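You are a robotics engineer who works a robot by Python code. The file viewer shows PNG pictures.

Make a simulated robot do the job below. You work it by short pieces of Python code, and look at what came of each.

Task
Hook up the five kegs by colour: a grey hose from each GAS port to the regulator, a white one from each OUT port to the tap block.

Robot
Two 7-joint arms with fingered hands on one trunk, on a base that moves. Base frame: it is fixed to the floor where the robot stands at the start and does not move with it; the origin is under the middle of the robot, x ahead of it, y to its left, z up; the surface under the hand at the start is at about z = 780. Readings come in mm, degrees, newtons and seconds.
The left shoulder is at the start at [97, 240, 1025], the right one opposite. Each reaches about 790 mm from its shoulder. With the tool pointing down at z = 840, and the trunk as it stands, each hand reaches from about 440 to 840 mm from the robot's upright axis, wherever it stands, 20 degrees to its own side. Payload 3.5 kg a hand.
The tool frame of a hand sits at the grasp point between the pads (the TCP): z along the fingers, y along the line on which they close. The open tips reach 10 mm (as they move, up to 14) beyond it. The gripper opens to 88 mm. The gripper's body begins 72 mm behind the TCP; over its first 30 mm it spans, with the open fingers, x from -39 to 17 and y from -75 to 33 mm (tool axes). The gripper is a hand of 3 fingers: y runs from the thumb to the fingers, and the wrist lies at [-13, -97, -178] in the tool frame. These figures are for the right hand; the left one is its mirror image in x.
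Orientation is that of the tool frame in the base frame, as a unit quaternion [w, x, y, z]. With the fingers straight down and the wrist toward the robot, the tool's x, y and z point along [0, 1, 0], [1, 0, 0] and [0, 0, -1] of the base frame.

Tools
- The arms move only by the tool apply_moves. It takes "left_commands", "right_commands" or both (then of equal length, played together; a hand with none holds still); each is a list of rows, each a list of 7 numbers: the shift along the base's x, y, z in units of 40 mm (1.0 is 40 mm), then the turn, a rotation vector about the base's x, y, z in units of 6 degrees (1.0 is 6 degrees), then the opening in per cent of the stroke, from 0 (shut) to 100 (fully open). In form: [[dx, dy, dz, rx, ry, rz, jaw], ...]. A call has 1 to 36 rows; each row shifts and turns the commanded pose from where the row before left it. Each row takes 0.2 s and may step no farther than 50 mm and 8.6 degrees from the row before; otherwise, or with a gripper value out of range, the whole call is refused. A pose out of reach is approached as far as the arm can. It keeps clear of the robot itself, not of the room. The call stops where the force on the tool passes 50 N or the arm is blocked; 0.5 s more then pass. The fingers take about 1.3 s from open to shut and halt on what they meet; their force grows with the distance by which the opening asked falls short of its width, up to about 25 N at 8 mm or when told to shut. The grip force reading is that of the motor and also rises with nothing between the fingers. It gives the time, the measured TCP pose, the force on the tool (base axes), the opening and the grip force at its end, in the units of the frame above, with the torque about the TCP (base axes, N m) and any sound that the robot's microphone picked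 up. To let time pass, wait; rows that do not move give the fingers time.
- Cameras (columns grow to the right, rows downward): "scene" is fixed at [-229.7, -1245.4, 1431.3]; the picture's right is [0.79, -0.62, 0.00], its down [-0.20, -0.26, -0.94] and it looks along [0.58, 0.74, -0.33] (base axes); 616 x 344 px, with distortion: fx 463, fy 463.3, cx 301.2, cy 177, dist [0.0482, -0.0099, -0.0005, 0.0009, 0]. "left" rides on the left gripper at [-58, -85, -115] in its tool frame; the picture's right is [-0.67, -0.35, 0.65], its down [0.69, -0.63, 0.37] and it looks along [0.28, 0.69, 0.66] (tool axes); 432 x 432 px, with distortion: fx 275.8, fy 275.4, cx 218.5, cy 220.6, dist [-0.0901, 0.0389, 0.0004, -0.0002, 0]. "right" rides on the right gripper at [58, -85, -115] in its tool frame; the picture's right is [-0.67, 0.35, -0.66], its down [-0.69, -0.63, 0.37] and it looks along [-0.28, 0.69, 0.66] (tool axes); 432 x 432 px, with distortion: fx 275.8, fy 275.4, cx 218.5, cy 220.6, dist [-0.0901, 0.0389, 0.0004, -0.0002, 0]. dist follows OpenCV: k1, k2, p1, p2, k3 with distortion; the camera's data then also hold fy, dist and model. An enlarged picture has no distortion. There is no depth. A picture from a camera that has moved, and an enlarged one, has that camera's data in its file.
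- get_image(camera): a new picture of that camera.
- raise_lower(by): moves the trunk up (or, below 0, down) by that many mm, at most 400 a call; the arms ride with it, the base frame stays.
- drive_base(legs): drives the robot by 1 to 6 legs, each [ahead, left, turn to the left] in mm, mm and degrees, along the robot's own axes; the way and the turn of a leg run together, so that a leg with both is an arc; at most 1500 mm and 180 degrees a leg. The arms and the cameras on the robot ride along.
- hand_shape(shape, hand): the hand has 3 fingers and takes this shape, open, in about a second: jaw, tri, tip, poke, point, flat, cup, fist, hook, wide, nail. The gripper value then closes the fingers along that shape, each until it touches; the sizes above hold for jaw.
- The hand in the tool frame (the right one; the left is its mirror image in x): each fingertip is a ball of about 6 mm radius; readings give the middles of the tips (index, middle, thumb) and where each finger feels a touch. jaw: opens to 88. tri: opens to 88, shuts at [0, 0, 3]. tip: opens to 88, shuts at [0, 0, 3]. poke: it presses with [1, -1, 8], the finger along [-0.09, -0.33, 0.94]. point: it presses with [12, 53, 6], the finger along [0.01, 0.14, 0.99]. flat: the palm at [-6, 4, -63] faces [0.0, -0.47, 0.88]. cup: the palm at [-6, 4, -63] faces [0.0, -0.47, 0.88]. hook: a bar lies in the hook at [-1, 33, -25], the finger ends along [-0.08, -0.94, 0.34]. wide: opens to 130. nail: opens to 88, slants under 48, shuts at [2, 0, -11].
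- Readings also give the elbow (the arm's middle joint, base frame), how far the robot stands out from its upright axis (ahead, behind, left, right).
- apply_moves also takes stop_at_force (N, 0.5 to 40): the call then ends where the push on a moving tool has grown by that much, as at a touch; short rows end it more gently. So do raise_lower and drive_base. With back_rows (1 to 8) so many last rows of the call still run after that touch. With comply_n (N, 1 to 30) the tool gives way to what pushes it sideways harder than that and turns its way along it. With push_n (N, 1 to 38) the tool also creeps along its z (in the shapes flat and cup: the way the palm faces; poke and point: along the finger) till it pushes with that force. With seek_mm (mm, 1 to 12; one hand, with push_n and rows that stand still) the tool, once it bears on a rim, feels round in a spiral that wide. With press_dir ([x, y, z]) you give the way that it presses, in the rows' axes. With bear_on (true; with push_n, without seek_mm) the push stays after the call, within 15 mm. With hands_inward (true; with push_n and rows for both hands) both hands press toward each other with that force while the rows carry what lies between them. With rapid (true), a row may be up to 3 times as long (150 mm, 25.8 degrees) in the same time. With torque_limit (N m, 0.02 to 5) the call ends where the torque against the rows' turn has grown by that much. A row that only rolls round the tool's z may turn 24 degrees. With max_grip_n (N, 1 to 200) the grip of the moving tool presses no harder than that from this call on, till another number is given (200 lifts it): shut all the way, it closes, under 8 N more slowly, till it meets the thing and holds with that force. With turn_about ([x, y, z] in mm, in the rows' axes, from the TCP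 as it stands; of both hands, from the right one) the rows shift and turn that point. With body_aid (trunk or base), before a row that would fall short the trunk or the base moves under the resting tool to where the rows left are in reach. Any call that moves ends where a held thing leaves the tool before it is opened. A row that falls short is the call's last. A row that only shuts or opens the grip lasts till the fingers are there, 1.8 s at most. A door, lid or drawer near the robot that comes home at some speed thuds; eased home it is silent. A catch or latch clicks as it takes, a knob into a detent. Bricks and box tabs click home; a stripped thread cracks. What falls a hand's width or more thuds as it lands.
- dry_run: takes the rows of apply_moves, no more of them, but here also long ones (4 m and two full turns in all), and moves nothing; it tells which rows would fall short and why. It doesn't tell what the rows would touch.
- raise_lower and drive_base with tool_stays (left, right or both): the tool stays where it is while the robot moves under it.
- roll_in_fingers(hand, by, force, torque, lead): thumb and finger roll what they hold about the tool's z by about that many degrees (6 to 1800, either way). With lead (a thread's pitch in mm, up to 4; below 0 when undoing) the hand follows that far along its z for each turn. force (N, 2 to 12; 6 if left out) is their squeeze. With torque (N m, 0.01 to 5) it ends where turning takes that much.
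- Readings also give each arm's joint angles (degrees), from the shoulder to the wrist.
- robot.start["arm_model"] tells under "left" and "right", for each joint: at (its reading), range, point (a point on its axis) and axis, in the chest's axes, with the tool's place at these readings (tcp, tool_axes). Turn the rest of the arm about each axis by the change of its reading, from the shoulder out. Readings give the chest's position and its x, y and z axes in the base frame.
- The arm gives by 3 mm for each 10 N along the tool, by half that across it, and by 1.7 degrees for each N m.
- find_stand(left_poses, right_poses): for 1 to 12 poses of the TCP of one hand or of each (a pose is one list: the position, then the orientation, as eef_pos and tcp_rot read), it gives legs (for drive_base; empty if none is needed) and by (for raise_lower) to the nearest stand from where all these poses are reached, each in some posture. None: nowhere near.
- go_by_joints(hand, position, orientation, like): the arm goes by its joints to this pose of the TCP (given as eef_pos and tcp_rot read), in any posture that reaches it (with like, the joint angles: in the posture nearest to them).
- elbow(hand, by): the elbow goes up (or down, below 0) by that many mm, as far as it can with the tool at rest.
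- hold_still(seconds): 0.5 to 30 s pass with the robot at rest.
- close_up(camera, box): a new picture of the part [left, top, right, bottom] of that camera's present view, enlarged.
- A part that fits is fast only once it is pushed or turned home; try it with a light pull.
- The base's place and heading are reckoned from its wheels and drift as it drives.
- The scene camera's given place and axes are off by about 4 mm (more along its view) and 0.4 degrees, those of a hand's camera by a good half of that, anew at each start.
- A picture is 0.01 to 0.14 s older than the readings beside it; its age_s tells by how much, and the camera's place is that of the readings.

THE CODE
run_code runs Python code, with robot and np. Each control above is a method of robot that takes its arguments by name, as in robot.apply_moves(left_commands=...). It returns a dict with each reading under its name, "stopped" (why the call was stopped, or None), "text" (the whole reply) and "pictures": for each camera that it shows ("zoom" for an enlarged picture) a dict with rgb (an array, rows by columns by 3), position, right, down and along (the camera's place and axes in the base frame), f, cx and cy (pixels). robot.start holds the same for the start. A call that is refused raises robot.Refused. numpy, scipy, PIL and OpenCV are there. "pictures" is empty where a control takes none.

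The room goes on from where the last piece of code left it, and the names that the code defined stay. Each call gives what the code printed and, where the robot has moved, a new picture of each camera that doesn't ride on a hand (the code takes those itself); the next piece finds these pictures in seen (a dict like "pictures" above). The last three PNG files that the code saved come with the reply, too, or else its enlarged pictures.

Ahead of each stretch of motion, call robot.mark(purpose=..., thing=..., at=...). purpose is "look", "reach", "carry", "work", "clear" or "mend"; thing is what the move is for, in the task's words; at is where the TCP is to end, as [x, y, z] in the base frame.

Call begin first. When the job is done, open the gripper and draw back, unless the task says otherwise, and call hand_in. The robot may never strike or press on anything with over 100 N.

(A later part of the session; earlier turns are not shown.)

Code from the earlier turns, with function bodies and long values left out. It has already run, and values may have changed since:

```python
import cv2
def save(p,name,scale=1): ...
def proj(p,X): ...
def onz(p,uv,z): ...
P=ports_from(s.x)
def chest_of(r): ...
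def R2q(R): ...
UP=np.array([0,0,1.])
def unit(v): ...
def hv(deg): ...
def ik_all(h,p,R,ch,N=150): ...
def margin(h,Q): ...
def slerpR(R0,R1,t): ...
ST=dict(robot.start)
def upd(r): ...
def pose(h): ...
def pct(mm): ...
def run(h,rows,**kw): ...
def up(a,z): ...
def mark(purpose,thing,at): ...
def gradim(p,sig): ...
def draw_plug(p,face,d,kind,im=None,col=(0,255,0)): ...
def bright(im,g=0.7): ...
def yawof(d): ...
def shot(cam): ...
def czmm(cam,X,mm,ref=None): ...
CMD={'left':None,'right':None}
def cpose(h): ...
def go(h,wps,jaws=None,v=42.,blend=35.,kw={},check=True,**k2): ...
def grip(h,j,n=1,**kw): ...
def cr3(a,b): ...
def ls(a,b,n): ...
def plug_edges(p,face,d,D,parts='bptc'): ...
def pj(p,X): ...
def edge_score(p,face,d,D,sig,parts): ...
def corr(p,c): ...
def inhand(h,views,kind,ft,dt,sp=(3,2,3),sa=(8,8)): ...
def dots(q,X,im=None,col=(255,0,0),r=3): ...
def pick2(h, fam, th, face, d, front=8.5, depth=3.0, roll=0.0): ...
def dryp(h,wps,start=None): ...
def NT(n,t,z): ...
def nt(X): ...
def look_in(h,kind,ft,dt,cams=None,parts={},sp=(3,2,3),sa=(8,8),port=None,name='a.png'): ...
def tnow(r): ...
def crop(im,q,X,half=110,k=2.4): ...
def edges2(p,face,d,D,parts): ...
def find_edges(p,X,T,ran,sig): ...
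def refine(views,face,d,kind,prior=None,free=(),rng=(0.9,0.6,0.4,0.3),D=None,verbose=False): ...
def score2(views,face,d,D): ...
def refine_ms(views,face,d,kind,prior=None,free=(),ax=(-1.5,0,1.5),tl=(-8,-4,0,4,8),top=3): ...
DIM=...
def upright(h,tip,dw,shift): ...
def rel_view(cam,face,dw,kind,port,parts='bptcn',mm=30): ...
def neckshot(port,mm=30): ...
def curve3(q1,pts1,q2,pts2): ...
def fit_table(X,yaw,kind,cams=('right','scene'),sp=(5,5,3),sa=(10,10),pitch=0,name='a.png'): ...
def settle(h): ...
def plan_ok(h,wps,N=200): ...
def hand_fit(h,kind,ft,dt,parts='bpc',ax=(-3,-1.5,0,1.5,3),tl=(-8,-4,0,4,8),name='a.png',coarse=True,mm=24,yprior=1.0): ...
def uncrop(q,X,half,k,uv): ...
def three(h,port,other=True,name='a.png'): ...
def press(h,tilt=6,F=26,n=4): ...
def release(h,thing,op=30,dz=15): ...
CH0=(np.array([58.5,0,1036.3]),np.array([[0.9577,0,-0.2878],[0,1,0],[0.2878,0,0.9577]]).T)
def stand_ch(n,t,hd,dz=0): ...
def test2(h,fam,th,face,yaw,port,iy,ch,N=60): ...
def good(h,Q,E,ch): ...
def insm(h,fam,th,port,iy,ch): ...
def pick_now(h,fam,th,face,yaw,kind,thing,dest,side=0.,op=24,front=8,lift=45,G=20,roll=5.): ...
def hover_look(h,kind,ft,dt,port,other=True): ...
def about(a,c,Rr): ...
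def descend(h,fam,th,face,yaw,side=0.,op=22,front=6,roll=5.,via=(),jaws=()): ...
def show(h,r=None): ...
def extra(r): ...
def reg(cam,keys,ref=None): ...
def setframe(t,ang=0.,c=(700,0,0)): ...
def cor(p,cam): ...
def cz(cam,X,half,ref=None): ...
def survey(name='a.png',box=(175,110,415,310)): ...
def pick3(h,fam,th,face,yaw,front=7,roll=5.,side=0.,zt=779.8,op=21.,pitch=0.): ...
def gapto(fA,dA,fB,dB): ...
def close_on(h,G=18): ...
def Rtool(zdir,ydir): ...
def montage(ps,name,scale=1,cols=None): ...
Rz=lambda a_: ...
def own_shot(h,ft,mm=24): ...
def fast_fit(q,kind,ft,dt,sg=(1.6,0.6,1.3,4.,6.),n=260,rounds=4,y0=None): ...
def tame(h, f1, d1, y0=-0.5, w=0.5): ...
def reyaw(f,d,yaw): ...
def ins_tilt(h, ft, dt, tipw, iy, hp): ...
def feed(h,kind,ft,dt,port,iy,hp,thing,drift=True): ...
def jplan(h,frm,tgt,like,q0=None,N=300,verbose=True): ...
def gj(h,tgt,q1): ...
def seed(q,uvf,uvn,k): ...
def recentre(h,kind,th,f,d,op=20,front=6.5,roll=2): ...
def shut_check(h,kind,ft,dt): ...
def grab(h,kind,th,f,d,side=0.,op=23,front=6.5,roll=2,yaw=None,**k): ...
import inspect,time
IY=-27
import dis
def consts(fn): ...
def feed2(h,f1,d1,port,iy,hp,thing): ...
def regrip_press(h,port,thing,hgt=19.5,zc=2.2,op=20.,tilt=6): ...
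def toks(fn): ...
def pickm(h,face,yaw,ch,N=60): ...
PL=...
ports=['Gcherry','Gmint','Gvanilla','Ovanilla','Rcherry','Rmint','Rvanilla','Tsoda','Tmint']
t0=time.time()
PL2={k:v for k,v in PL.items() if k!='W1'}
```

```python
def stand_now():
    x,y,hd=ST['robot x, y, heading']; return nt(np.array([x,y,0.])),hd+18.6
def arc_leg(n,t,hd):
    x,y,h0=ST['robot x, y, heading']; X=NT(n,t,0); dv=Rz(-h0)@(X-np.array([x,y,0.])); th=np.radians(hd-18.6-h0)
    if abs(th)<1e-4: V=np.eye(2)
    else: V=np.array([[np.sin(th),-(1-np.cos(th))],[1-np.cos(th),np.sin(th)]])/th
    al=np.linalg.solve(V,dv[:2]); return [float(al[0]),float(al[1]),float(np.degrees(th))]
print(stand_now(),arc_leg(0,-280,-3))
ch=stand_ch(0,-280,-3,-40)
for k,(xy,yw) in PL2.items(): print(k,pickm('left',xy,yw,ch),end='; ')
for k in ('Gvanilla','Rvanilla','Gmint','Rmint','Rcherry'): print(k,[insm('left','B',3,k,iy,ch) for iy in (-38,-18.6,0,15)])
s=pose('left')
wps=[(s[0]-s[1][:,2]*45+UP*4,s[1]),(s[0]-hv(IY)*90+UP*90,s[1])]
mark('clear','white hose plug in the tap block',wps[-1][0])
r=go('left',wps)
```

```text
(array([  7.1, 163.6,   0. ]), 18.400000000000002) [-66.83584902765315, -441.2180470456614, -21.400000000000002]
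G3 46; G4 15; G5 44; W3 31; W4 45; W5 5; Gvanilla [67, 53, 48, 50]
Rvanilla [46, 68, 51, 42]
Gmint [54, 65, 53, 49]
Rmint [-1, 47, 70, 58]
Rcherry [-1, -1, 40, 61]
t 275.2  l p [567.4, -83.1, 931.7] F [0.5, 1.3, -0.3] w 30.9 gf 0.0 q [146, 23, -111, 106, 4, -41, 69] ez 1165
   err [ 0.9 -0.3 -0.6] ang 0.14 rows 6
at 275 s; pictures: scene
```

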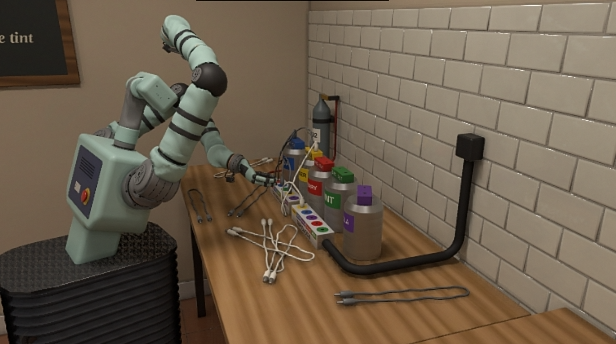

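```python
print(toks(reg)); print(toks(setframe))
a5,_,_=pick3('left','B',3,[446,-534,788],150,front=6.5,roll=2)
mark('reach','grey hose for the vanilla keg',a5[0])
r=robot.drive_base(legs=[arc_leg(0,-280,-3)]); upd(r); CMD['left']=None; CMD['right']=None
print(r['stopped'],stand_now(),nt(pose('left')[0]))
save(shot('right'),'a.png',2)
```

```text
ref COPY TO_BOOL to L1 shot + NULL cam CALL ref BUILD_MAP out BUILD_LIST ims keys GET_ITER EXTENDED_ARG to L3 k czmm + NULL cam P k BINARY_SUBSCR 10 ref CALL q proj + NULL q P k BINARY_SUBSCR None BINARY_SUBSCR CALL 0 BINARY_SUBSCR uv np asarray + NULL|self q 'rgb' BINARY_SUBSCR CALL max + NULL|self -1 CALL astype + NULL|self float CALL g, q 'f' BINARY_SUBSCR np linalg norm + NULL|self P k BINARY_SUBSCR q 'position' BINARY_SUBSCR - CALL / ppm cv2 GaussianBlur + NULL|self g (0, 0) 1.5 ppm * CALL gs np mgrid None g shape 0 BINARY_SUBSCR BUILD_SLICE None g shape 1 BINARY_SUBSCR BUILD_SLICE BUILD_TUPLE BINARY_SUBSCR UNPACK_SEQUENCE yy, xx 999 gs np hypot + NULL|self xx, uv 0 BINARY_SUBSCR - yy, uv 1 BINARY_SUBSCR - CALL 9 ppm * > STORE_SUBSCR np unravel_index + NULL|self gs argmin + NULL|self CALL gs shape CALL UNPACK_SEQUENCE v, u hole + NULL q, u v BUILD_TUPLE int + NULL 7.5 ppm * CALL CALL hh, q hh BUILD_TUPLE out, k STORE_SUBSCR print + NULL k onz + NULL q, hh P k BINARY_SUBSCR 2 BINARY_SUBSCR CALL P k BINARY_SUBSCR - CALL dots + NULL q P k BINARY_SUBSCR 1 ('r',) CALL_KW im cv2 circle + NULL|self im int + NULL hh 0 BINARY_SUBSCR CALL int + NULL hh 1 BINARY_SUBSCR CALL BUILD_TUPLE 1 (0, 255, 0) -1 CALL ims append + NULL|self crop + NULL im q P k BINARY_SUBSCR 40 2 CALL CALL EXTENDED_ARG to L2 END_FOR montage + NULL ims 'b.png' 1 CALL out RETURN_VALUE
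Rot from_euler + NULL|self 'z' ang True ('degrees',) CALL_KW as_matrix + NULL|self CALL Rz np array + NULL|self c float CALL c, Rz FR 'R' STORE_SUBSCR c, Rz c @ - np asarray + NULL|self t float CALL + FR 't' STORE_SUBSCR P0 GET_ITER to L2 k, Rz P0 k BINARY_SUBSCR @ FR 't' BINARY_SUBSCR + P k STORE_SUBSCR to L1 END_FOR None
None (array([   0., -283.,    0.]), -3.099999999999998) [ 496.6 -545.7  932.8]
at 278 s; pictures: scene, a.png
```

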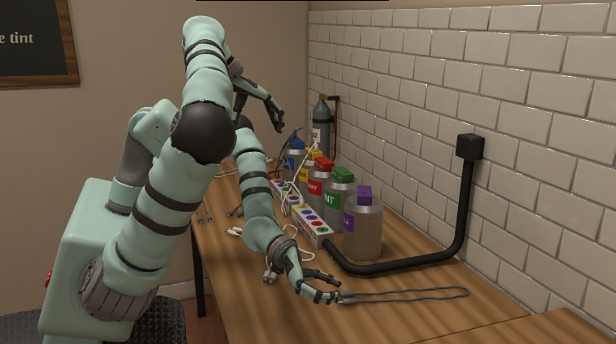

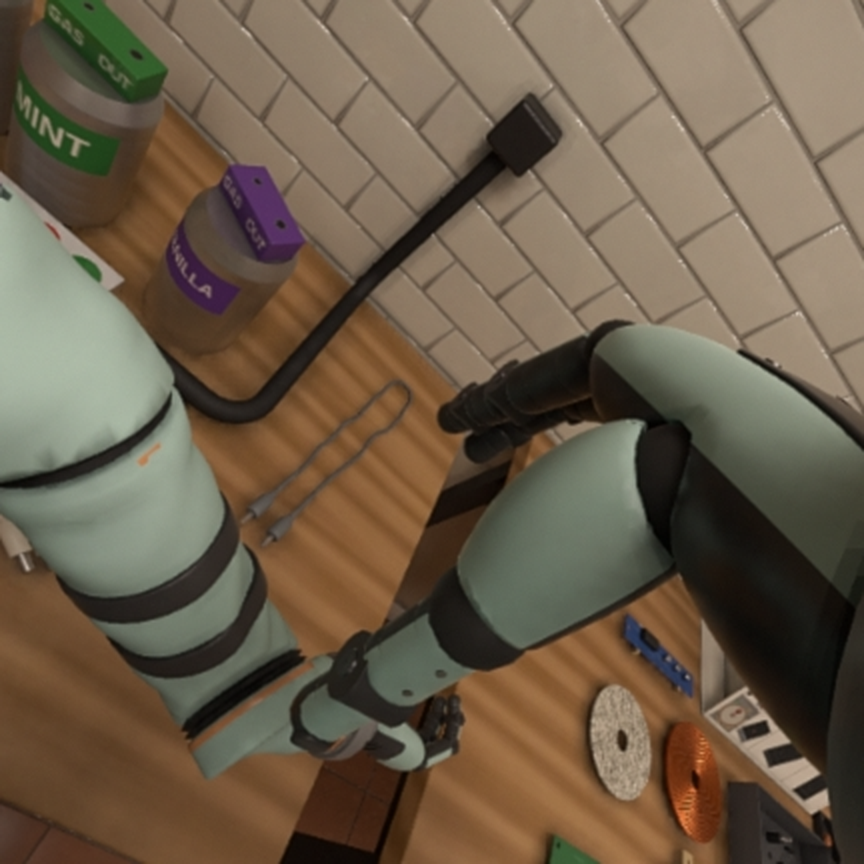

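```python
print(toks(cor))
o=reg('right',['Gvanilla','Ovanilla','Gmint','Omint'])
```

```text
corr + NULL p CC cam BINARY_SUBSCR CALL q cam 'scene' bool(==) to L3 FR 'R' BINARY_SUBSCR q 'position' BINARY_SUBSCR @ FR 't' BINARY_SUBSCR + q 'position' STORE_SUBSCR ('right', 'down', 'along') GET_ITER to L2 k FR 'R' BINARY_SUBSCR q, k BINARY_SUBSCR @ q, k STORE_SUBSCR to L1 END_FOR q RETURN_VALUE
Gvanilla [-1.2  4.7  0. ]
Ovanilla [-1.2  4.7  0. ]
Gmint [-1.9  5.2  0. ]
Omint [-1.2  4.5  0. ]
at 278 s; pictures: b.png
```

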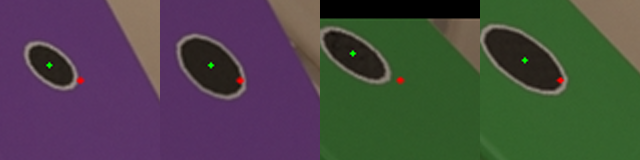

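```python
setframe([-1.9,1.8,0],0.0)
fa,da,_=fit_table(np.array([446,-534,788.]),150,'G',cams=('right','scene'),name='a.png')
fb,db,_=fit_table(np.array([430,-562,788.]),150,'G',cams=('right',),name='b.png')
print(ST['left_joint angles'])
```

```text
plug [ 445.7 -530.4  788.2] nt [ 591.6 -360.6  788.2] yaw 149.5 pitch -0.4 sc 0.45
plug [ 431.3 -559.8  783.8] nt [ 587.3 -393.   783.8] yaw 149.8 pitch -1.7 sc 0.46
[146.2, 22.6, -111.4, 105.5, 3.9, -41.5, 68.7]
at 278 s; pictures: a.png, b.png
```

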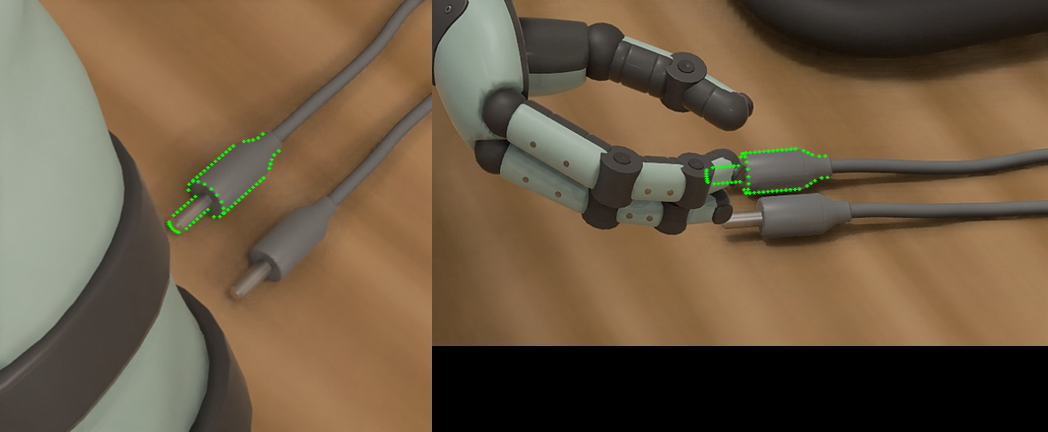

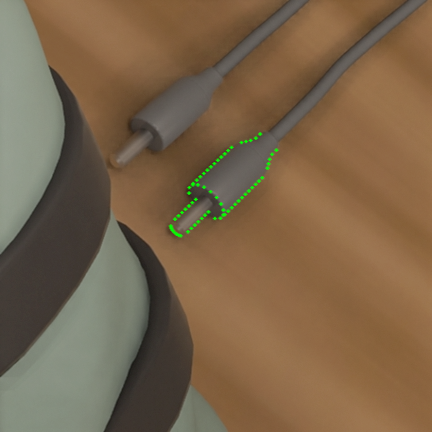

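```python
ch=chest_of(ST)
fb0=np.array([430.0,-557.5,788])
m,Q=test2('left','B',3,fb0,150,'Gvanilla',-15,ch); print(m,Q[0],Q[-1])
a,ft,dt=pick3('left','B',3,fb0,150,front=6.5,roll=2,op=23)
s=pose('left'); pre=up(a,45)
wps=[(NT(560,-450,900),slerpR(s[1],a[1],0.6)),pre]
pth=plan_ok('left',wps)
print(dryp('left',wps+[a]))
```

```text
30.0 [  89.8   17.1  -36.2   57.2  116.3  -98.1  -20.5  381.6 -231.2  898.3] [ 68.   51.5 -21.6  99.9  52.5 -40.2 -54.3 391.9 -20.3 878.4]
chain 30.0 [ 102.   25.  -56.   57.  132.  -89.  -21.  400. -223.  967.]
v 42 12 every row is in reach
left fingertips at the last pose, as now bent (base frame): [[425.0, -579.0, 788.0], [438.0, -587.0, 788.0], [450.0, -545.0, 788.0]]
True
at 278 s; pictures: scene
```

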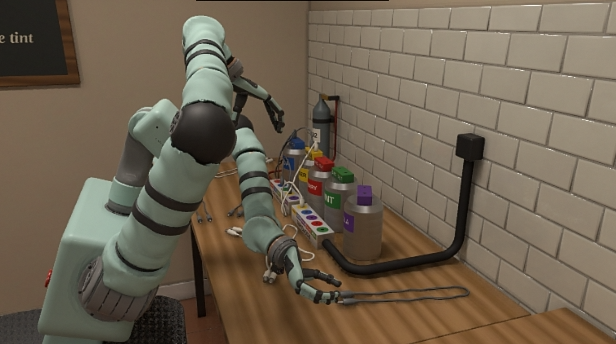

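```python
mark('reach','grey hose plug for the vanilla keg',a[0])
r=go('left',wps,jaws=[pct(28),pct(26)])
f,d,ims=fit_table(fb0,150,'G',cams=('left','scene'),sp=(3,3,1),sa=(5,3))
fa,da,_=fit_table(fa,yawof(da),'G',cams=('left','scene'),sp=(3,3,1),sa=(5,3),name='b.png')
print('spacing',(fa-f)@hv(yawof(d)-90))
```

```text
t 281.4  l p [438.6, -562.9, 837.0] F [0.5, 0.2, 0.1] w 26.5 gf 0.0 q [137, 24, -130, 60, -8, 62, 83] ez 1111
   err [-1.2  1.   1.1] ang 0.14 rows 13
plug [ 428.4 -559.   789.8] nt [ 584.3 -393.2  789.8] yaw 148.8 pitch 0.5 sc 0.42
plug [ 444.4 -531.9  789.5] nt [ 590.9 -362.4  789.5] yaw 149.7 pitch -0.1 sc 0.41
spacing 31.52074859770217
at 281 s; pictures: scene, a.png, b.png
```

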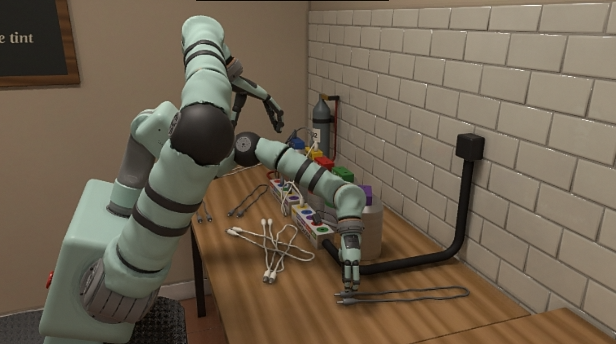

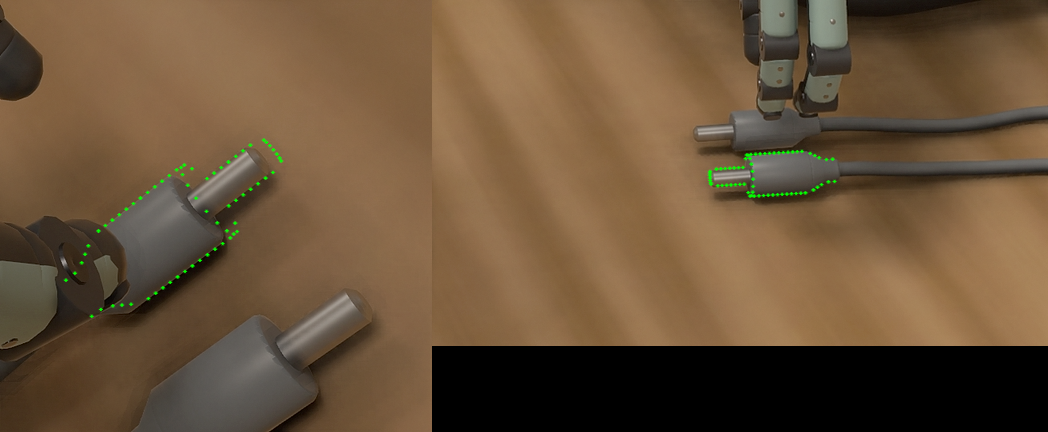

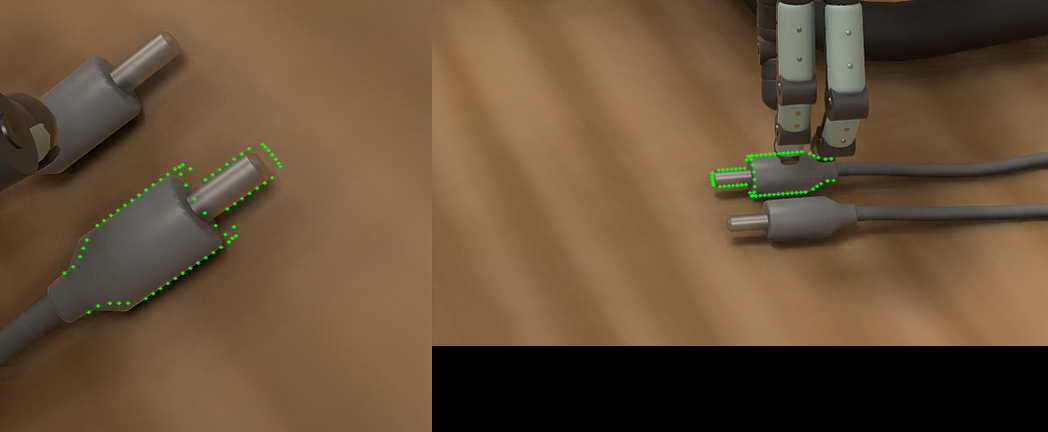

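```python
f2,d2,ims=fit_table(np.array([431,-560.5,788.]),149.5,'G',cams=('left',),sp=(3,3,0.3),sa=(3,1.5))
f3,d3,ims=fit_table(np.array([429,-558,788.]),149.5,'G',cams=('scene',),sp=(3,3,0.3),sa=(3,1.5),name='c.png')
f4,d4,ims=fit_table(np.array([429,-558,788.]),149.5,'G',cams=('right',),sp=(3,3,0.3),sa=(3,1.5),name='c.png')
save(shot('right'),'c.png',2)
```

```text
plug [ 430.6 -561.6  787.9] nt [ 587.3 -394.9  787.9] yaw 150.0 pitch -1.4 sc 0.43
plug [ 430.4 -557.1  788. ] nt [ 585.6 -390.7  788. ] yaw 148.0 pitch -0.0 sc 0.51
plug [ 431.5 -558.6  787.9] nt [ 587.1 -391.8  787.9] yaw 149.8 pitch -0.2 sc 0.46
at 281 s; pictures: a.png, c.png
```

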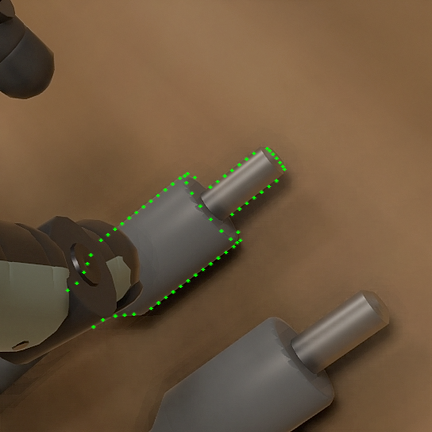

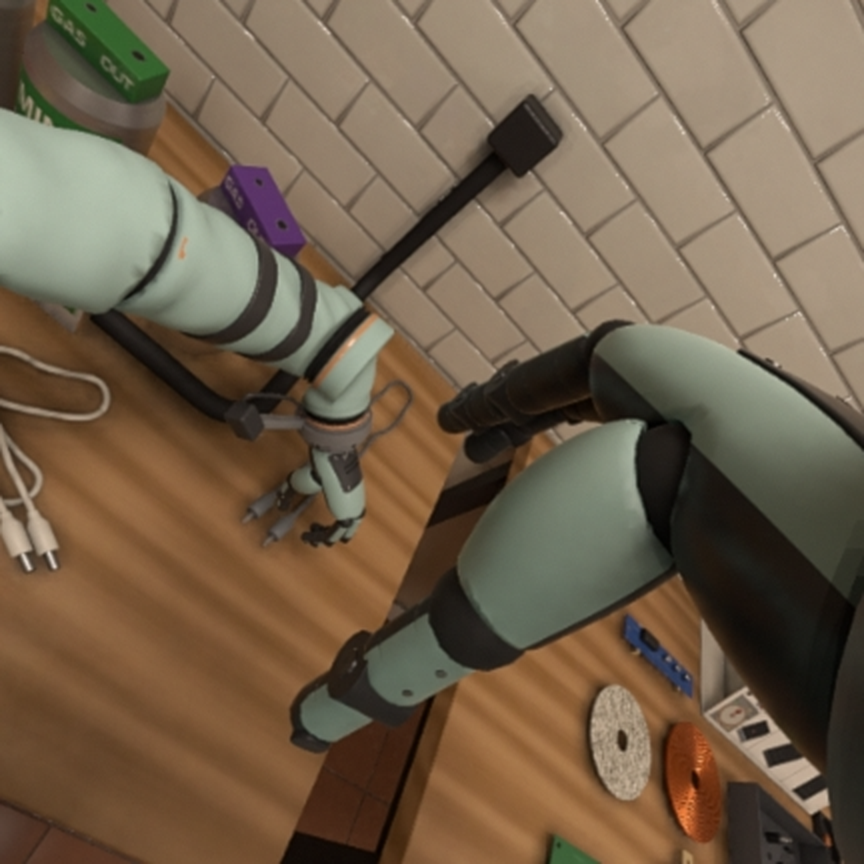

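```python
o=reg('right',['Gvanilla','Ovanilla','Gmint','Omint'])
print(pose('right'), ST['right_tcp_rot'])
f,d=f2,unit(hv(149.7))
res=grab('left','G',3,f,d,side=1.0,op=22,front=6.8,roll=2)
print(res)
```

```text
Gvanilla [ 1.7 -0.   0. ]
Ovanilla [1.9 0.1 0. ]
Gmint [1.  0.7 0. ]
Omint [1.5 0.2 0. ]
(array([ 279.5, -433.4, 1207.6]), array([[ 0.4,  0.9, -0. ],
       [ 0.9, -0.4,  0. ],
       [-0. , -0. , -1. ]])) [-0.003, 0.827, 0.562, -0.003]
t 282.6  l p [443.1, -568.8, 790.5] F [0.6, -0.5, -0.7] w 22.2 gf 0.1 q [131, 21, -129, 57, -9, 61, 81] ez 1077
   err [ 2.9  0.2 -1.8] ang 0.30 rows 4
t 283.3  l p [440.8, -569.1, 790.5] F [1.6, 0.8, 5.7] w 22.4 gf 0.0 q [131, 21, -129, 57, -9, 60, 81] ez 1077
   | left_touch: [-, -, [-2.0, -20.9, 10.2]]
   above nominal -0.3 xy [ 0.6 -0.1]
t 284.4  l p [440.4, -569.2, 790.4] F [-0.1, 1.3, 1.7] w 11.3 gf 6.3 q [131, 21, -129, 57, -9, 60, 81] ez 1076
   | left_touch: [[-5.3, 5.6, 4.1], [10.2, 6.6, 3.5], [-1.0, -10.4, 3.4]]
inhand [-12.5  -1.3   3.3] yaw -1.0 pitch 4.4 z0 2.4 y0 -1.1 sc 0.222 [0.75]
grip ok
(array([-12.3,  -1. ,   3.8]), array([-1. , -0. ,  0.1]), True)
at 284 s; pictures: scene, b.png, a.png
```

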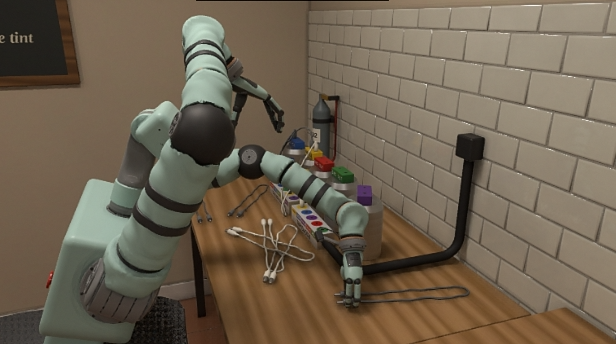

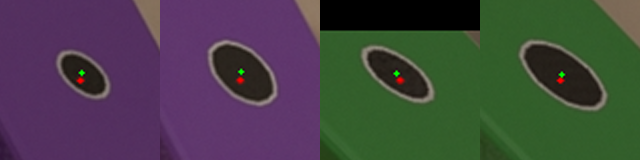

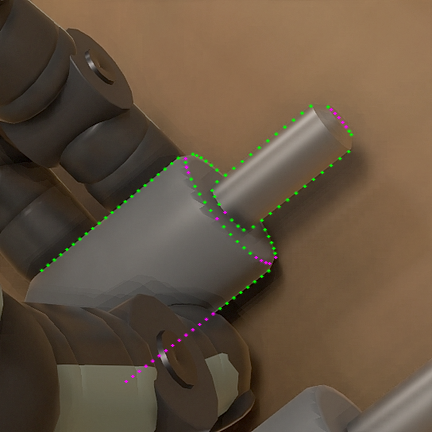

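```python
setframe([-1.1,1.9,0],0.0)
OFF=np.array([-0.4,-1.2,-0.8])
FT,DT,_=res; IY=-15
port=P['Gvanilla']+OFF
b,tau=ins_tilt('left',FT,DT,port+[0,0,10],IY,0)
s=pose('left')
wps=[up(s,45),(NT(560,-320,930),slerpR(s[1],b[1],0.55)),(NT(630,-190,1030),b[1]),b]
mark('carry','grey hose plug to vanilla GAS port',b[0])
r=go('left',wps,kw=dict(max_grip_n=16))
print(hover_look('left','G',FT,DT,port))
```

```text
t 289.3  l p [663.9, -385.0, 1010.2] F [0.2, -0.3, -0.6] w 8.8 gf 16.2 q [131, 74, -111, 102, -14, -24, 54] ez 1112
   | left_touch: [[-3.2, 5.7, 3.8], [9.3, 5.9, 2.8], [0.9, -8.4, 1.7]]
   err [ 1.4  0.9 -1.8] ang 0.54 rows 18
inhand [-12.4  -0.8  -1.3] [-0.987, 0.014, -0.16] z0 0.7 y0 -0.9 sc 0.235 [0.75]
tip-port [-7.4  2.2  9. ] [-0.241, 0.023, -0.97]
(array([-12.4,  -0.8,  -1.3]), array([-1. ,  0. , -0.2]))
at 289 s; pictures: scene, a.png
```

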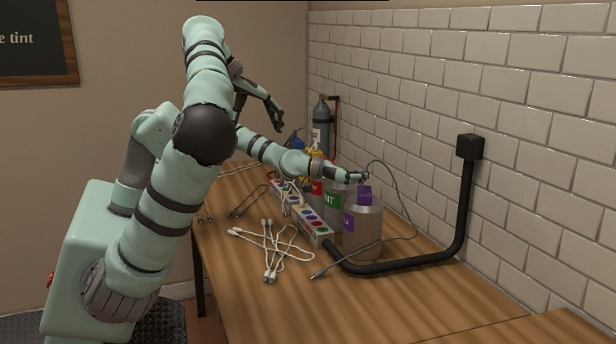

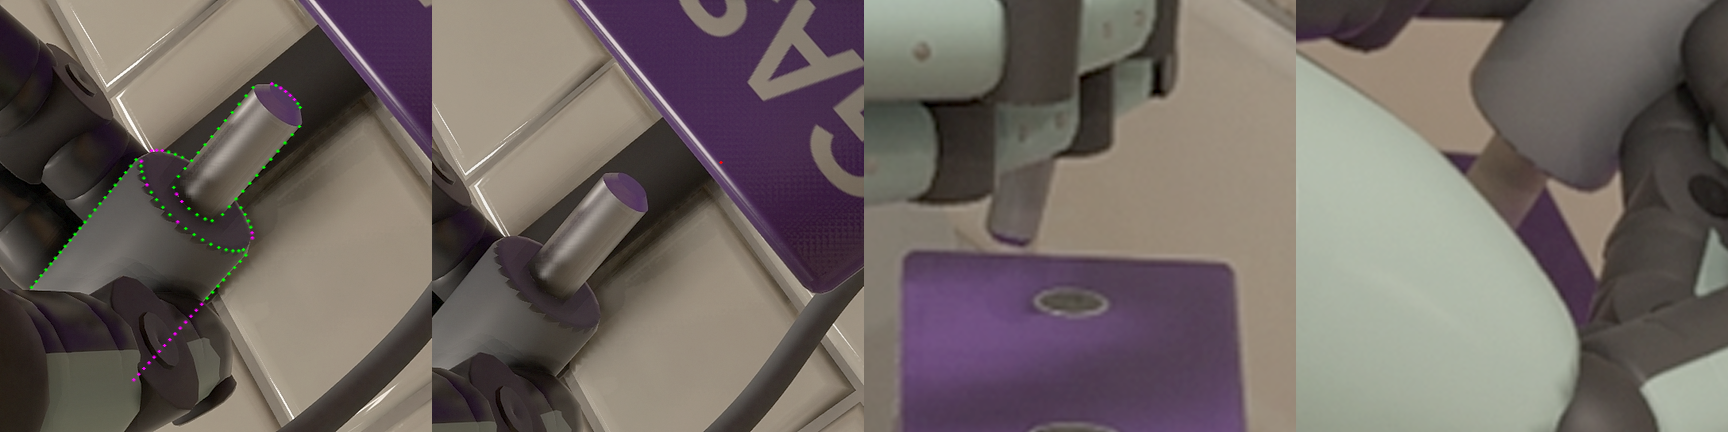

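```python
FT,DT=np.array([-12.4,-0.8,-1.3]),unit(np.array([-0.987,0.014,-0.16]))
d=feed('left','G',FT,DT,port,IY,-6,'grey hose plug into vanilla GAS port')
print(d)
if d is not None and d>7:
    sn=press('left',tilt=10); print('snap',sn)
    if sn: release('left','grey hose plug in vanilla GAS')
three('left',port)
```

```text
inhand [-12.4  -0.7  -1.2] yaw 0.7 pitch -9.3 z0 0.8 y0 -0.8 sc 0.235 [0.8]
t 290.5  l p [663.6, -387.5, 1005.4] F [-1.4, 0.1, -0.3] w 8.8 gf 16.0 q [121, 73, -105, 102, -27, -34, 58] ez 1088
   | left_touch: [[-2.6, 6.1, 3.6], [9.8, 5.8, 3.3], [0.8, -9.3, 2.1]]
   err [-2.2 -0.9  0.7] ang 0.52 rows 3
t 292.1 stopped in row 5 (left hand): the force on the tool changed by as much as was asked; the commanded pose now lies on the row's line, as far along as the tool got l p [666.3, -387.7, 1001.6] F [-0.3, -2.2, 3.2] w 8.8 gf 16.0 q [120, 73, -104, 102, -28, -34, 58] ez 1083
   | left_touch: [[-3.7, 5.3, 4.7], [10.0, 6.2, 3.5], [1.9, -8.3, 1.4]]
   tau 3.3 depth 0.1
0.08537521676271353
at 292 s; pictures: scene, a.png
```

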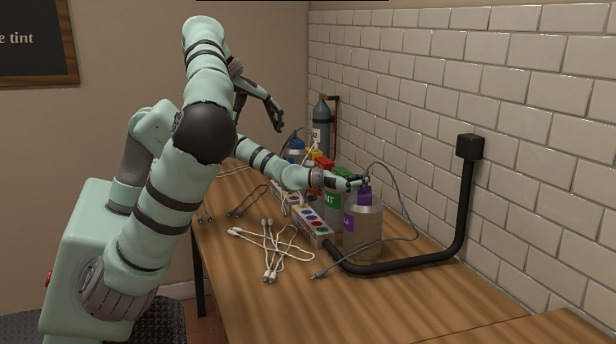

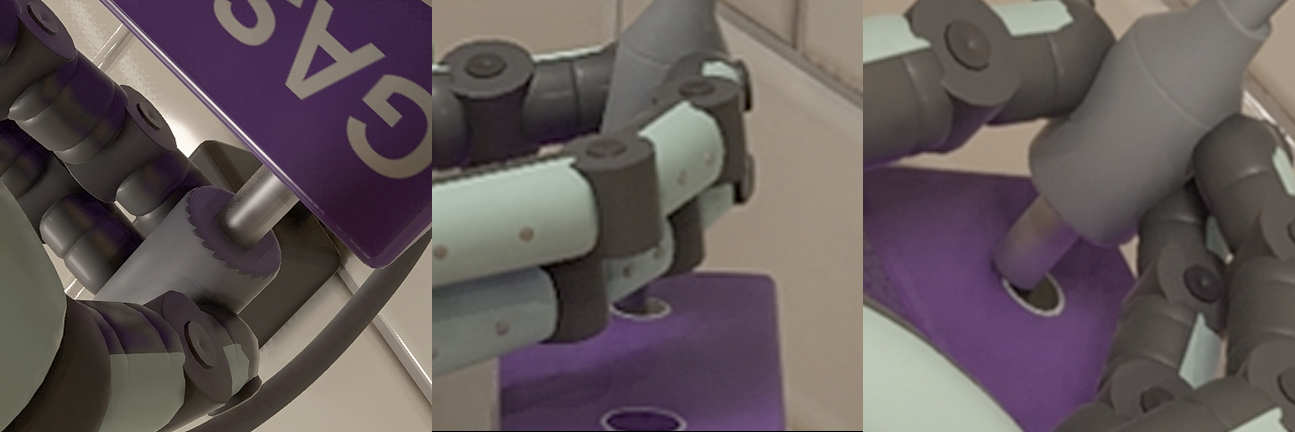

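```python
q=czmm('right',port+[0,0,4],12); save(q,'a.png',2)
qs=czmm('scene',port+[0,0,4],12); save(qs,'b.png',1.5)
print(q['rgb'].shape,qs['rgb'].shape,qs['right'])
```

```text
(432, 432, 3) (346, 616, 3) [ 0.8 -0.6  0. ]
at 292 s; pictures: a.png, b.png
```

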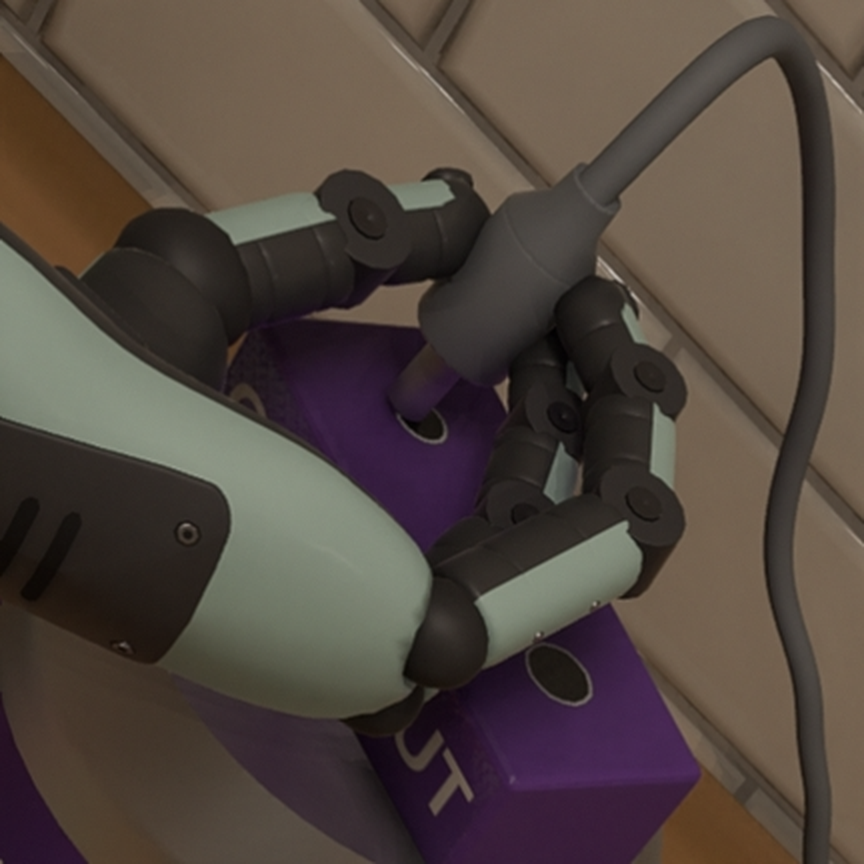

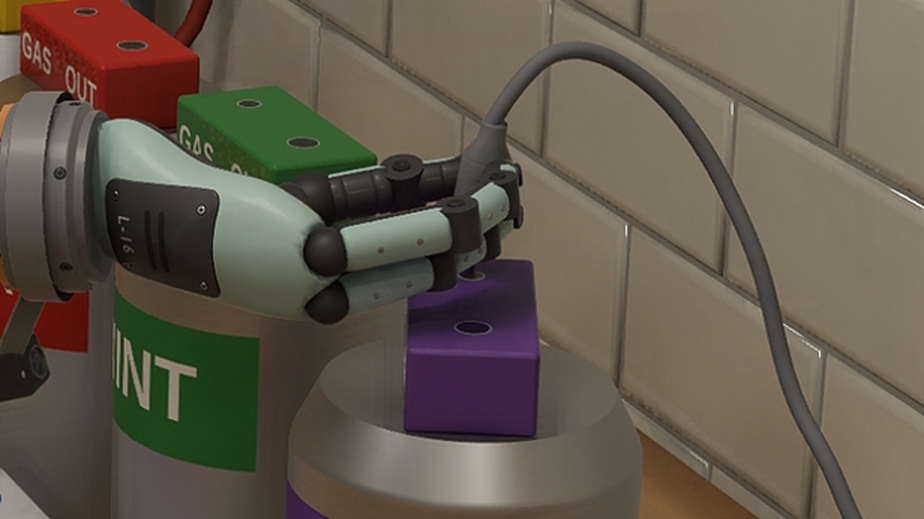

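```python
zt=P['Gvanilla'][2]
print('pin-hole',onz(q,(408/2,402/2),zt+0.6)-onz(q,(421/2,421/2),zt))
qq=own_shot('left',FT); f1,d1,im,sc,inl=fast_fit(qq,'G',np.array([-12.,-0.7,-2.5]),unit(np.array([-1,0.02,-0.25])),sg=(2,0.6,2,5,8))
p,R=pose('left'); f2=tame('left',f1,d1)
print('face',p+R@f2-port,'dir',(R@d1).round(3).tolist(),'tip',p+R@(f2+15.6*d1)-port, 'hand pitch',np.degrees(np.arcsin(-R[2,2])))
montage([im],'a.png')
```

```text
pin-hole [1.2 2.9 0.6]
inhand [-12.1  -2.8  -0.3] yaw -4.3 pitch -11.7 z0 2.2 y0 -1.8 sc 0.193 [0.7]
face [ 3.4 -0.2 16.3] dir [-0.063, 0.108, -0.992] tip [2.4 1.5 0.8] hand pitch -6.5996111097184755
at 292 s; pictures: a.png
```

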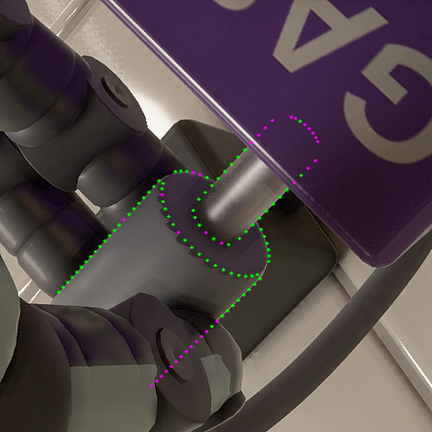

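```python
OFF=np.array([0.3,-2.7,-0.8]); port=P['Gvanilla']+OFF
mark('mend','grey hose plug into vanilla GAS port',pose('left')[0]+[-1,-2,-10])
r=run('left',[[-0.5/40,-1.0/40,2.5/40,0,0,0,0],[-0.5/40,-1.0/40,1.5/40,0,0,0,0]]); CMD['left']=None
qq=own_shot('left',FT); f1,d1,im,sc,inl=fast_fit(qq,'G',np.array([-12.,-1.5,-1.5]),unit(np.array([-1,-0.03,-0.2])),sg=(2,0.6,2,5,6))
p,R=pose('left'); f2=tame('left',f1,d1); tip=p+R@(f2+15.6*d1)
print('dir',(R@d1).round(3).tolist(),'tip',tip-port)
q=czmm('right',port+[0,0,4],12); qs=czmm('scene',port+[0,0,4],12)
montage([im,crop(dots(q,np.array([tip-OFF,port-OFF]),r=1),q,port+[0,0,4],72,3),crop(dots(qs,np.array([tip-OFF,port-OFF]),r=1),qs,port+[0,0,4],54,4)],'a.png')
```

```text
t 293.0  l p [665.2, -388.9, 1003.7] F [-0.5, 0.0, -0.2] w 8.8 gf 15.9 q [120, 73, -104, 102, -27, -34, 58] ez 1085
   | left_touch: [[-3.8, 5.6, 4.7], [9.9, 6.8, 1.6], [0.7, -8.6, 1.8]]
inhand [-11.6  -2.4  -0.1] yaw -3.8 pitch -11.7 z0 2.3 y0 -1.6 sc 0.202 [0.68]
dir [-0.066, 0.102, -0.993] tip [0.4 1.5 3.3]
at 293 s; pictures: scene, a.png
```

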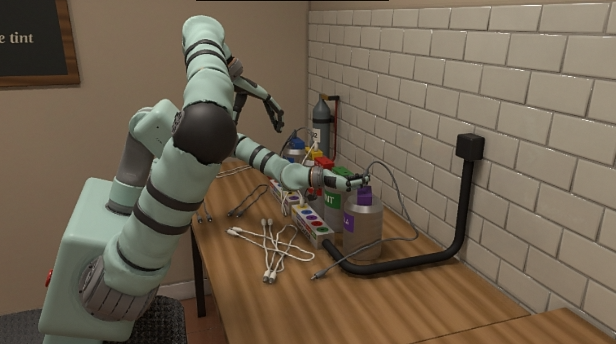

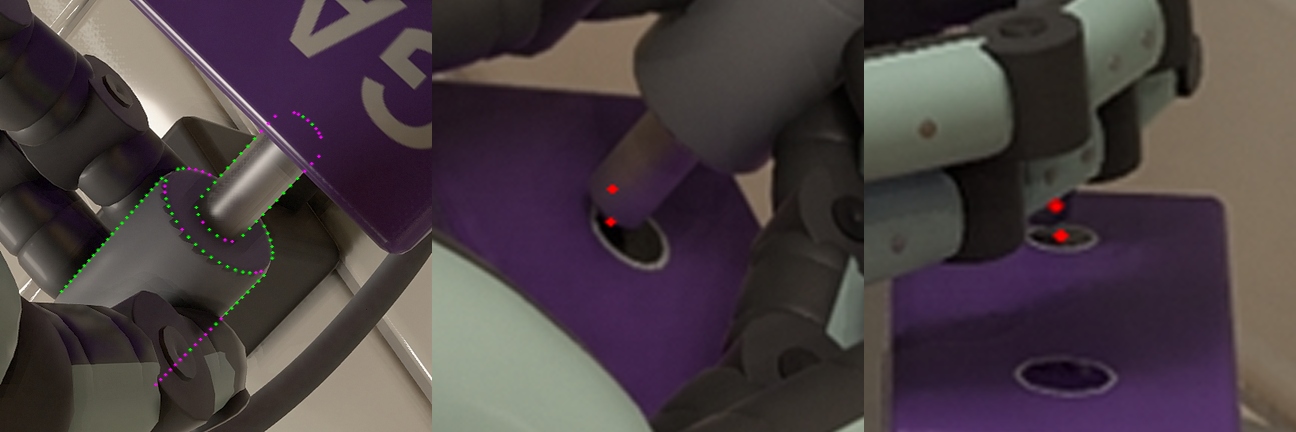

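```python
def circ3(c,d,r,n=40):
    u=unit(np.cross(d,[1,0.3,0.1])); v=np.cross(d,u); a=np.linspace(0,2*np.pi,n,endpoint=False)
    return c+r*(np.cos(a)[:,None]*u+np.sin(a)[:,None]*v)
def over(q,sets,X,half,k):
    uv0=proj(q,np.asarray(X)[None])[0]; x0,y0=int(uv0[0]-half),int(uv0[1]-half)
    M=np.array([[k,0,-x0*k+(k-1)/2],[0,k,-y0*k+(k-1)/2]],float)
    im=cv2.warpAffine(np.asarray(bright(q['rgb'])).astype(np.uint8),M,(int(2*half*k),int(2*half*k)),flags=cv2.INTER_CUBIC)
    for pts,col in sets:
        for uv in proj(q,pts): cv2.circle(im,(int(round(M[0,0]*uv[0]+M[0,2])),int(round(M[1,1]*uv[1]+M[1,2]))),1,col,-1)
    return im
def plugsets(face,d,kind):
    r=DIM[kind]['r']
    return [(np.r_[circ3(face+d*14.8,d,r,24),circ3(face,d,8,40)],(0,255,0))]
face=p+R@f2; dw=R@d1
sets=plugsets(face-OFF,dw,'G')+[(circ3(P['Gvanilla'],UP,4.2),(255,0,0))]
montage([over(q,sets,port+[0,0,8],60,6),over(qs,sets,port+[0,0,8],45,8)],'a.png')
for qq_ in (q,qs):
    X=P['Gvanilla']; u0=proj(qq_,X[None])[0]; print([ (proj(qq_,(X+e)[None])[0]-u0).round(2).tolist() for e in np.eye(3)])
```

```text
[[0.82, -1.84], [-2.92, -2.08], [1.37, -2.15]]
[[1.5, -0.45], [-1.51, -0.58], [0.1, -1.98]]
at 293 s; pictures: a.png
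```

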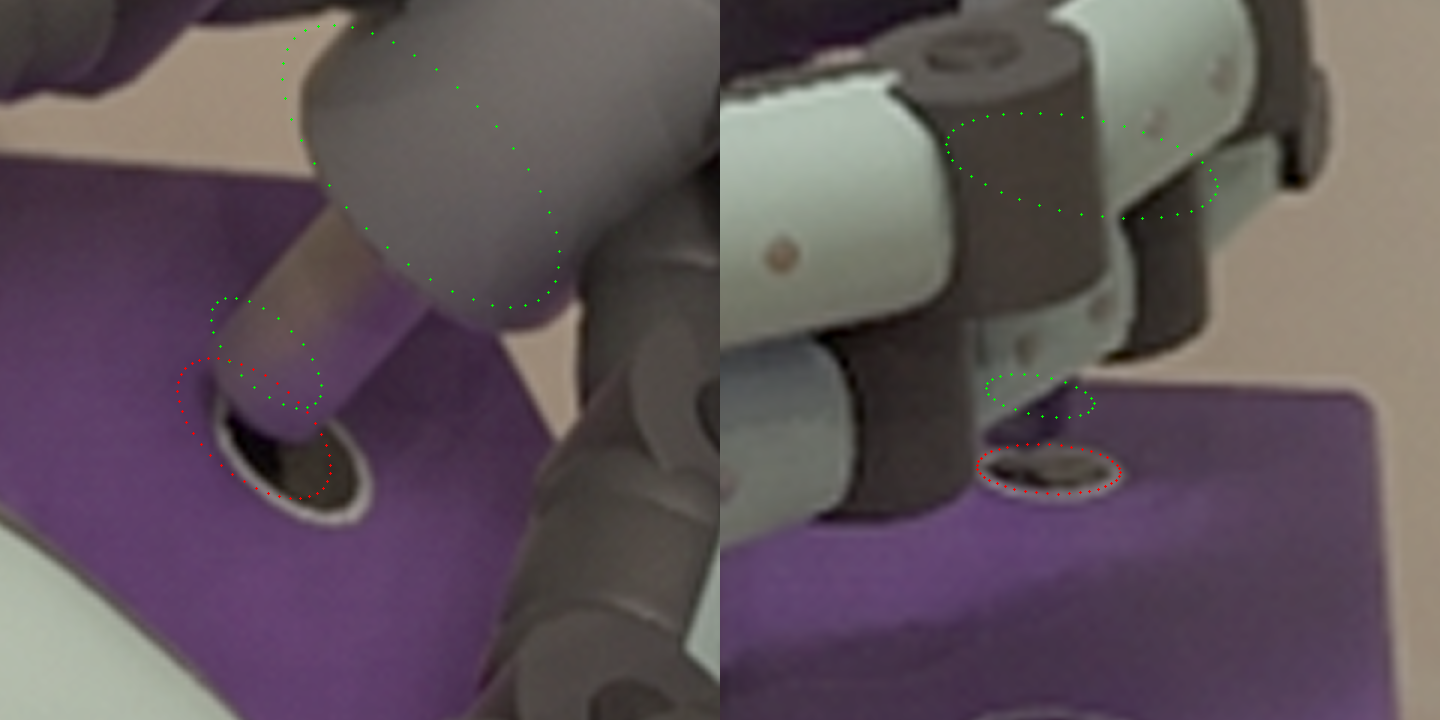

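```python
OFF=np.array([0.1,-4.0,0.5]); port=P['Gvanilla']+OFF
d=feed2('left',f2,d1,port,IY,-8,'grey hose plug into vanilla GAS port')
if d>7:
    sn=press('left',tilt=10); print('snap',sn)
    if sn: release('left','grey hose plug in vanilla GAS')
three('left',port)
```

```text
t 293.9  l p [665.1, -390.1, 1004.5] F [-0.6, -0.5, -0.5] w 8.9 gf 15.6 q [116, 73, -99, 101, -32, -36, 64] ez 1072
   | left_touch: [[-6.3, 5.4, 4.0], [10.1, 7.1, 2.5], [0.3, -8.7, 2.2]]
   err [ 0.6 -0.8 -0.3] ang 0.43 rows 3
t 295.2 stopped in row 4 (left hand): the force on the tool changed by as much as was asked; the commanded pose now lies on the row's line, as far along as the tool got l p [664.7, -389.8, 1002.1] F [-0.2, -0.4, 1.9] w 8.8 gf 16.3 q [115, 73, -99, 101, -33, -36, 64] ez 1071
   | left_touch: [[-5.4, 6.1, 4.6], [10.1, 7.0, 2.6], [0.6, -7.9, 2.4]]
   tau 3.7 depth -0.3
at 295 s; pictures: scene, a.png
```

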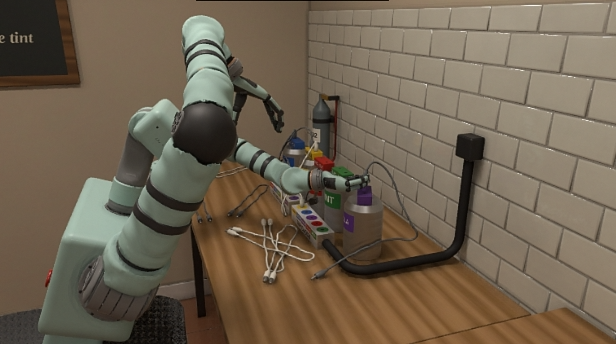

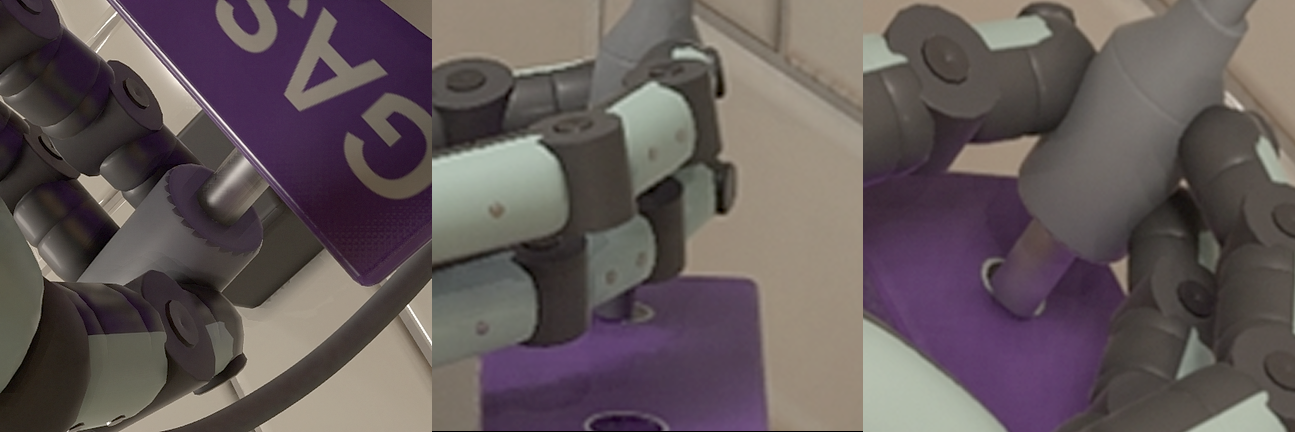

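```python
def observe(h,kind,ft,dt,key,sg=(2,0.6,2,5,6)):
    qq=own_shot(h,ft); f1,d1,im,sc,inl=fast_fit(qq,kind,ft,dt,sg=sg)
    p,R=pose(h); f2=tame(h,f1,d1); face=p+R@f2; dw=R@d1; X=P[key]
    print('dir',dw.round(3).tolist(),'tip-P',(face+15.6*dw-X).round(1),'pitch %.1f'%np.degrees(np.arcsin(-R[2,2])))
    q=czmm('right',X+[0,0,8],12); qs=czmm('scene',X+[0,0,8],12)
    sets=plugsets(face-OFF,dw,kind)+[(circ3(X,UP,DIM[kind]['r']+1.0),(255,0,0))]
    J=[np.array([proj(c,(X+e)[None])[0]-proj(c,X[None])[0] for e in np.eye(3)]).T*k for c,k in ((q,6),(qs,8))]
    OB.update(J=J,f=f2,d=d1,tip=face+15.6*dw-X-OFF,q=q,qs=qs,im=im)
    for c,k,hf,ox in ((q,6,60,0),(qs,8,45,720)):
        uv0=proj(c,(X+[0,0,8])[None])[0]; x0,y0=int(uv0[0]-hf),int(uv0[1]-hf)
        g=lambda Y:((proj(c,Y[None])[0]-[x0,y0])*k+(k-1)/2+[ox,0]).round().tolist()
        print('  tip px',g(face-OFF+dw*14.8),'hole px',g(X))
    montage([over(q,sets,X+[0,0,8],60,6),over(qs,sets,X+[0,0,8],45,8)],'a.png'); montage([im],'b.png')
    return f2,d1
OB={}
f2,d1=observe('left','G',f2,d1,'Gvanilla')
```

```text
inhand [-12.2  -1.7  -1.8] yaw -3.4 pitch -13.5 z0 1.1 y0 -1.0 sc 0.187 [0.62]
dir [-0.1, 0.019, -0.995] tip-P [-2.4 -4.3 -0.2] pitch -7.7
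  tip px [296.0, 500.0] hole px [301.0, 470.0]
  tip px [1057.0, 502.0] hole px [1082.0, 493.0]
at 295 s; pictures: a.png, b.png
```

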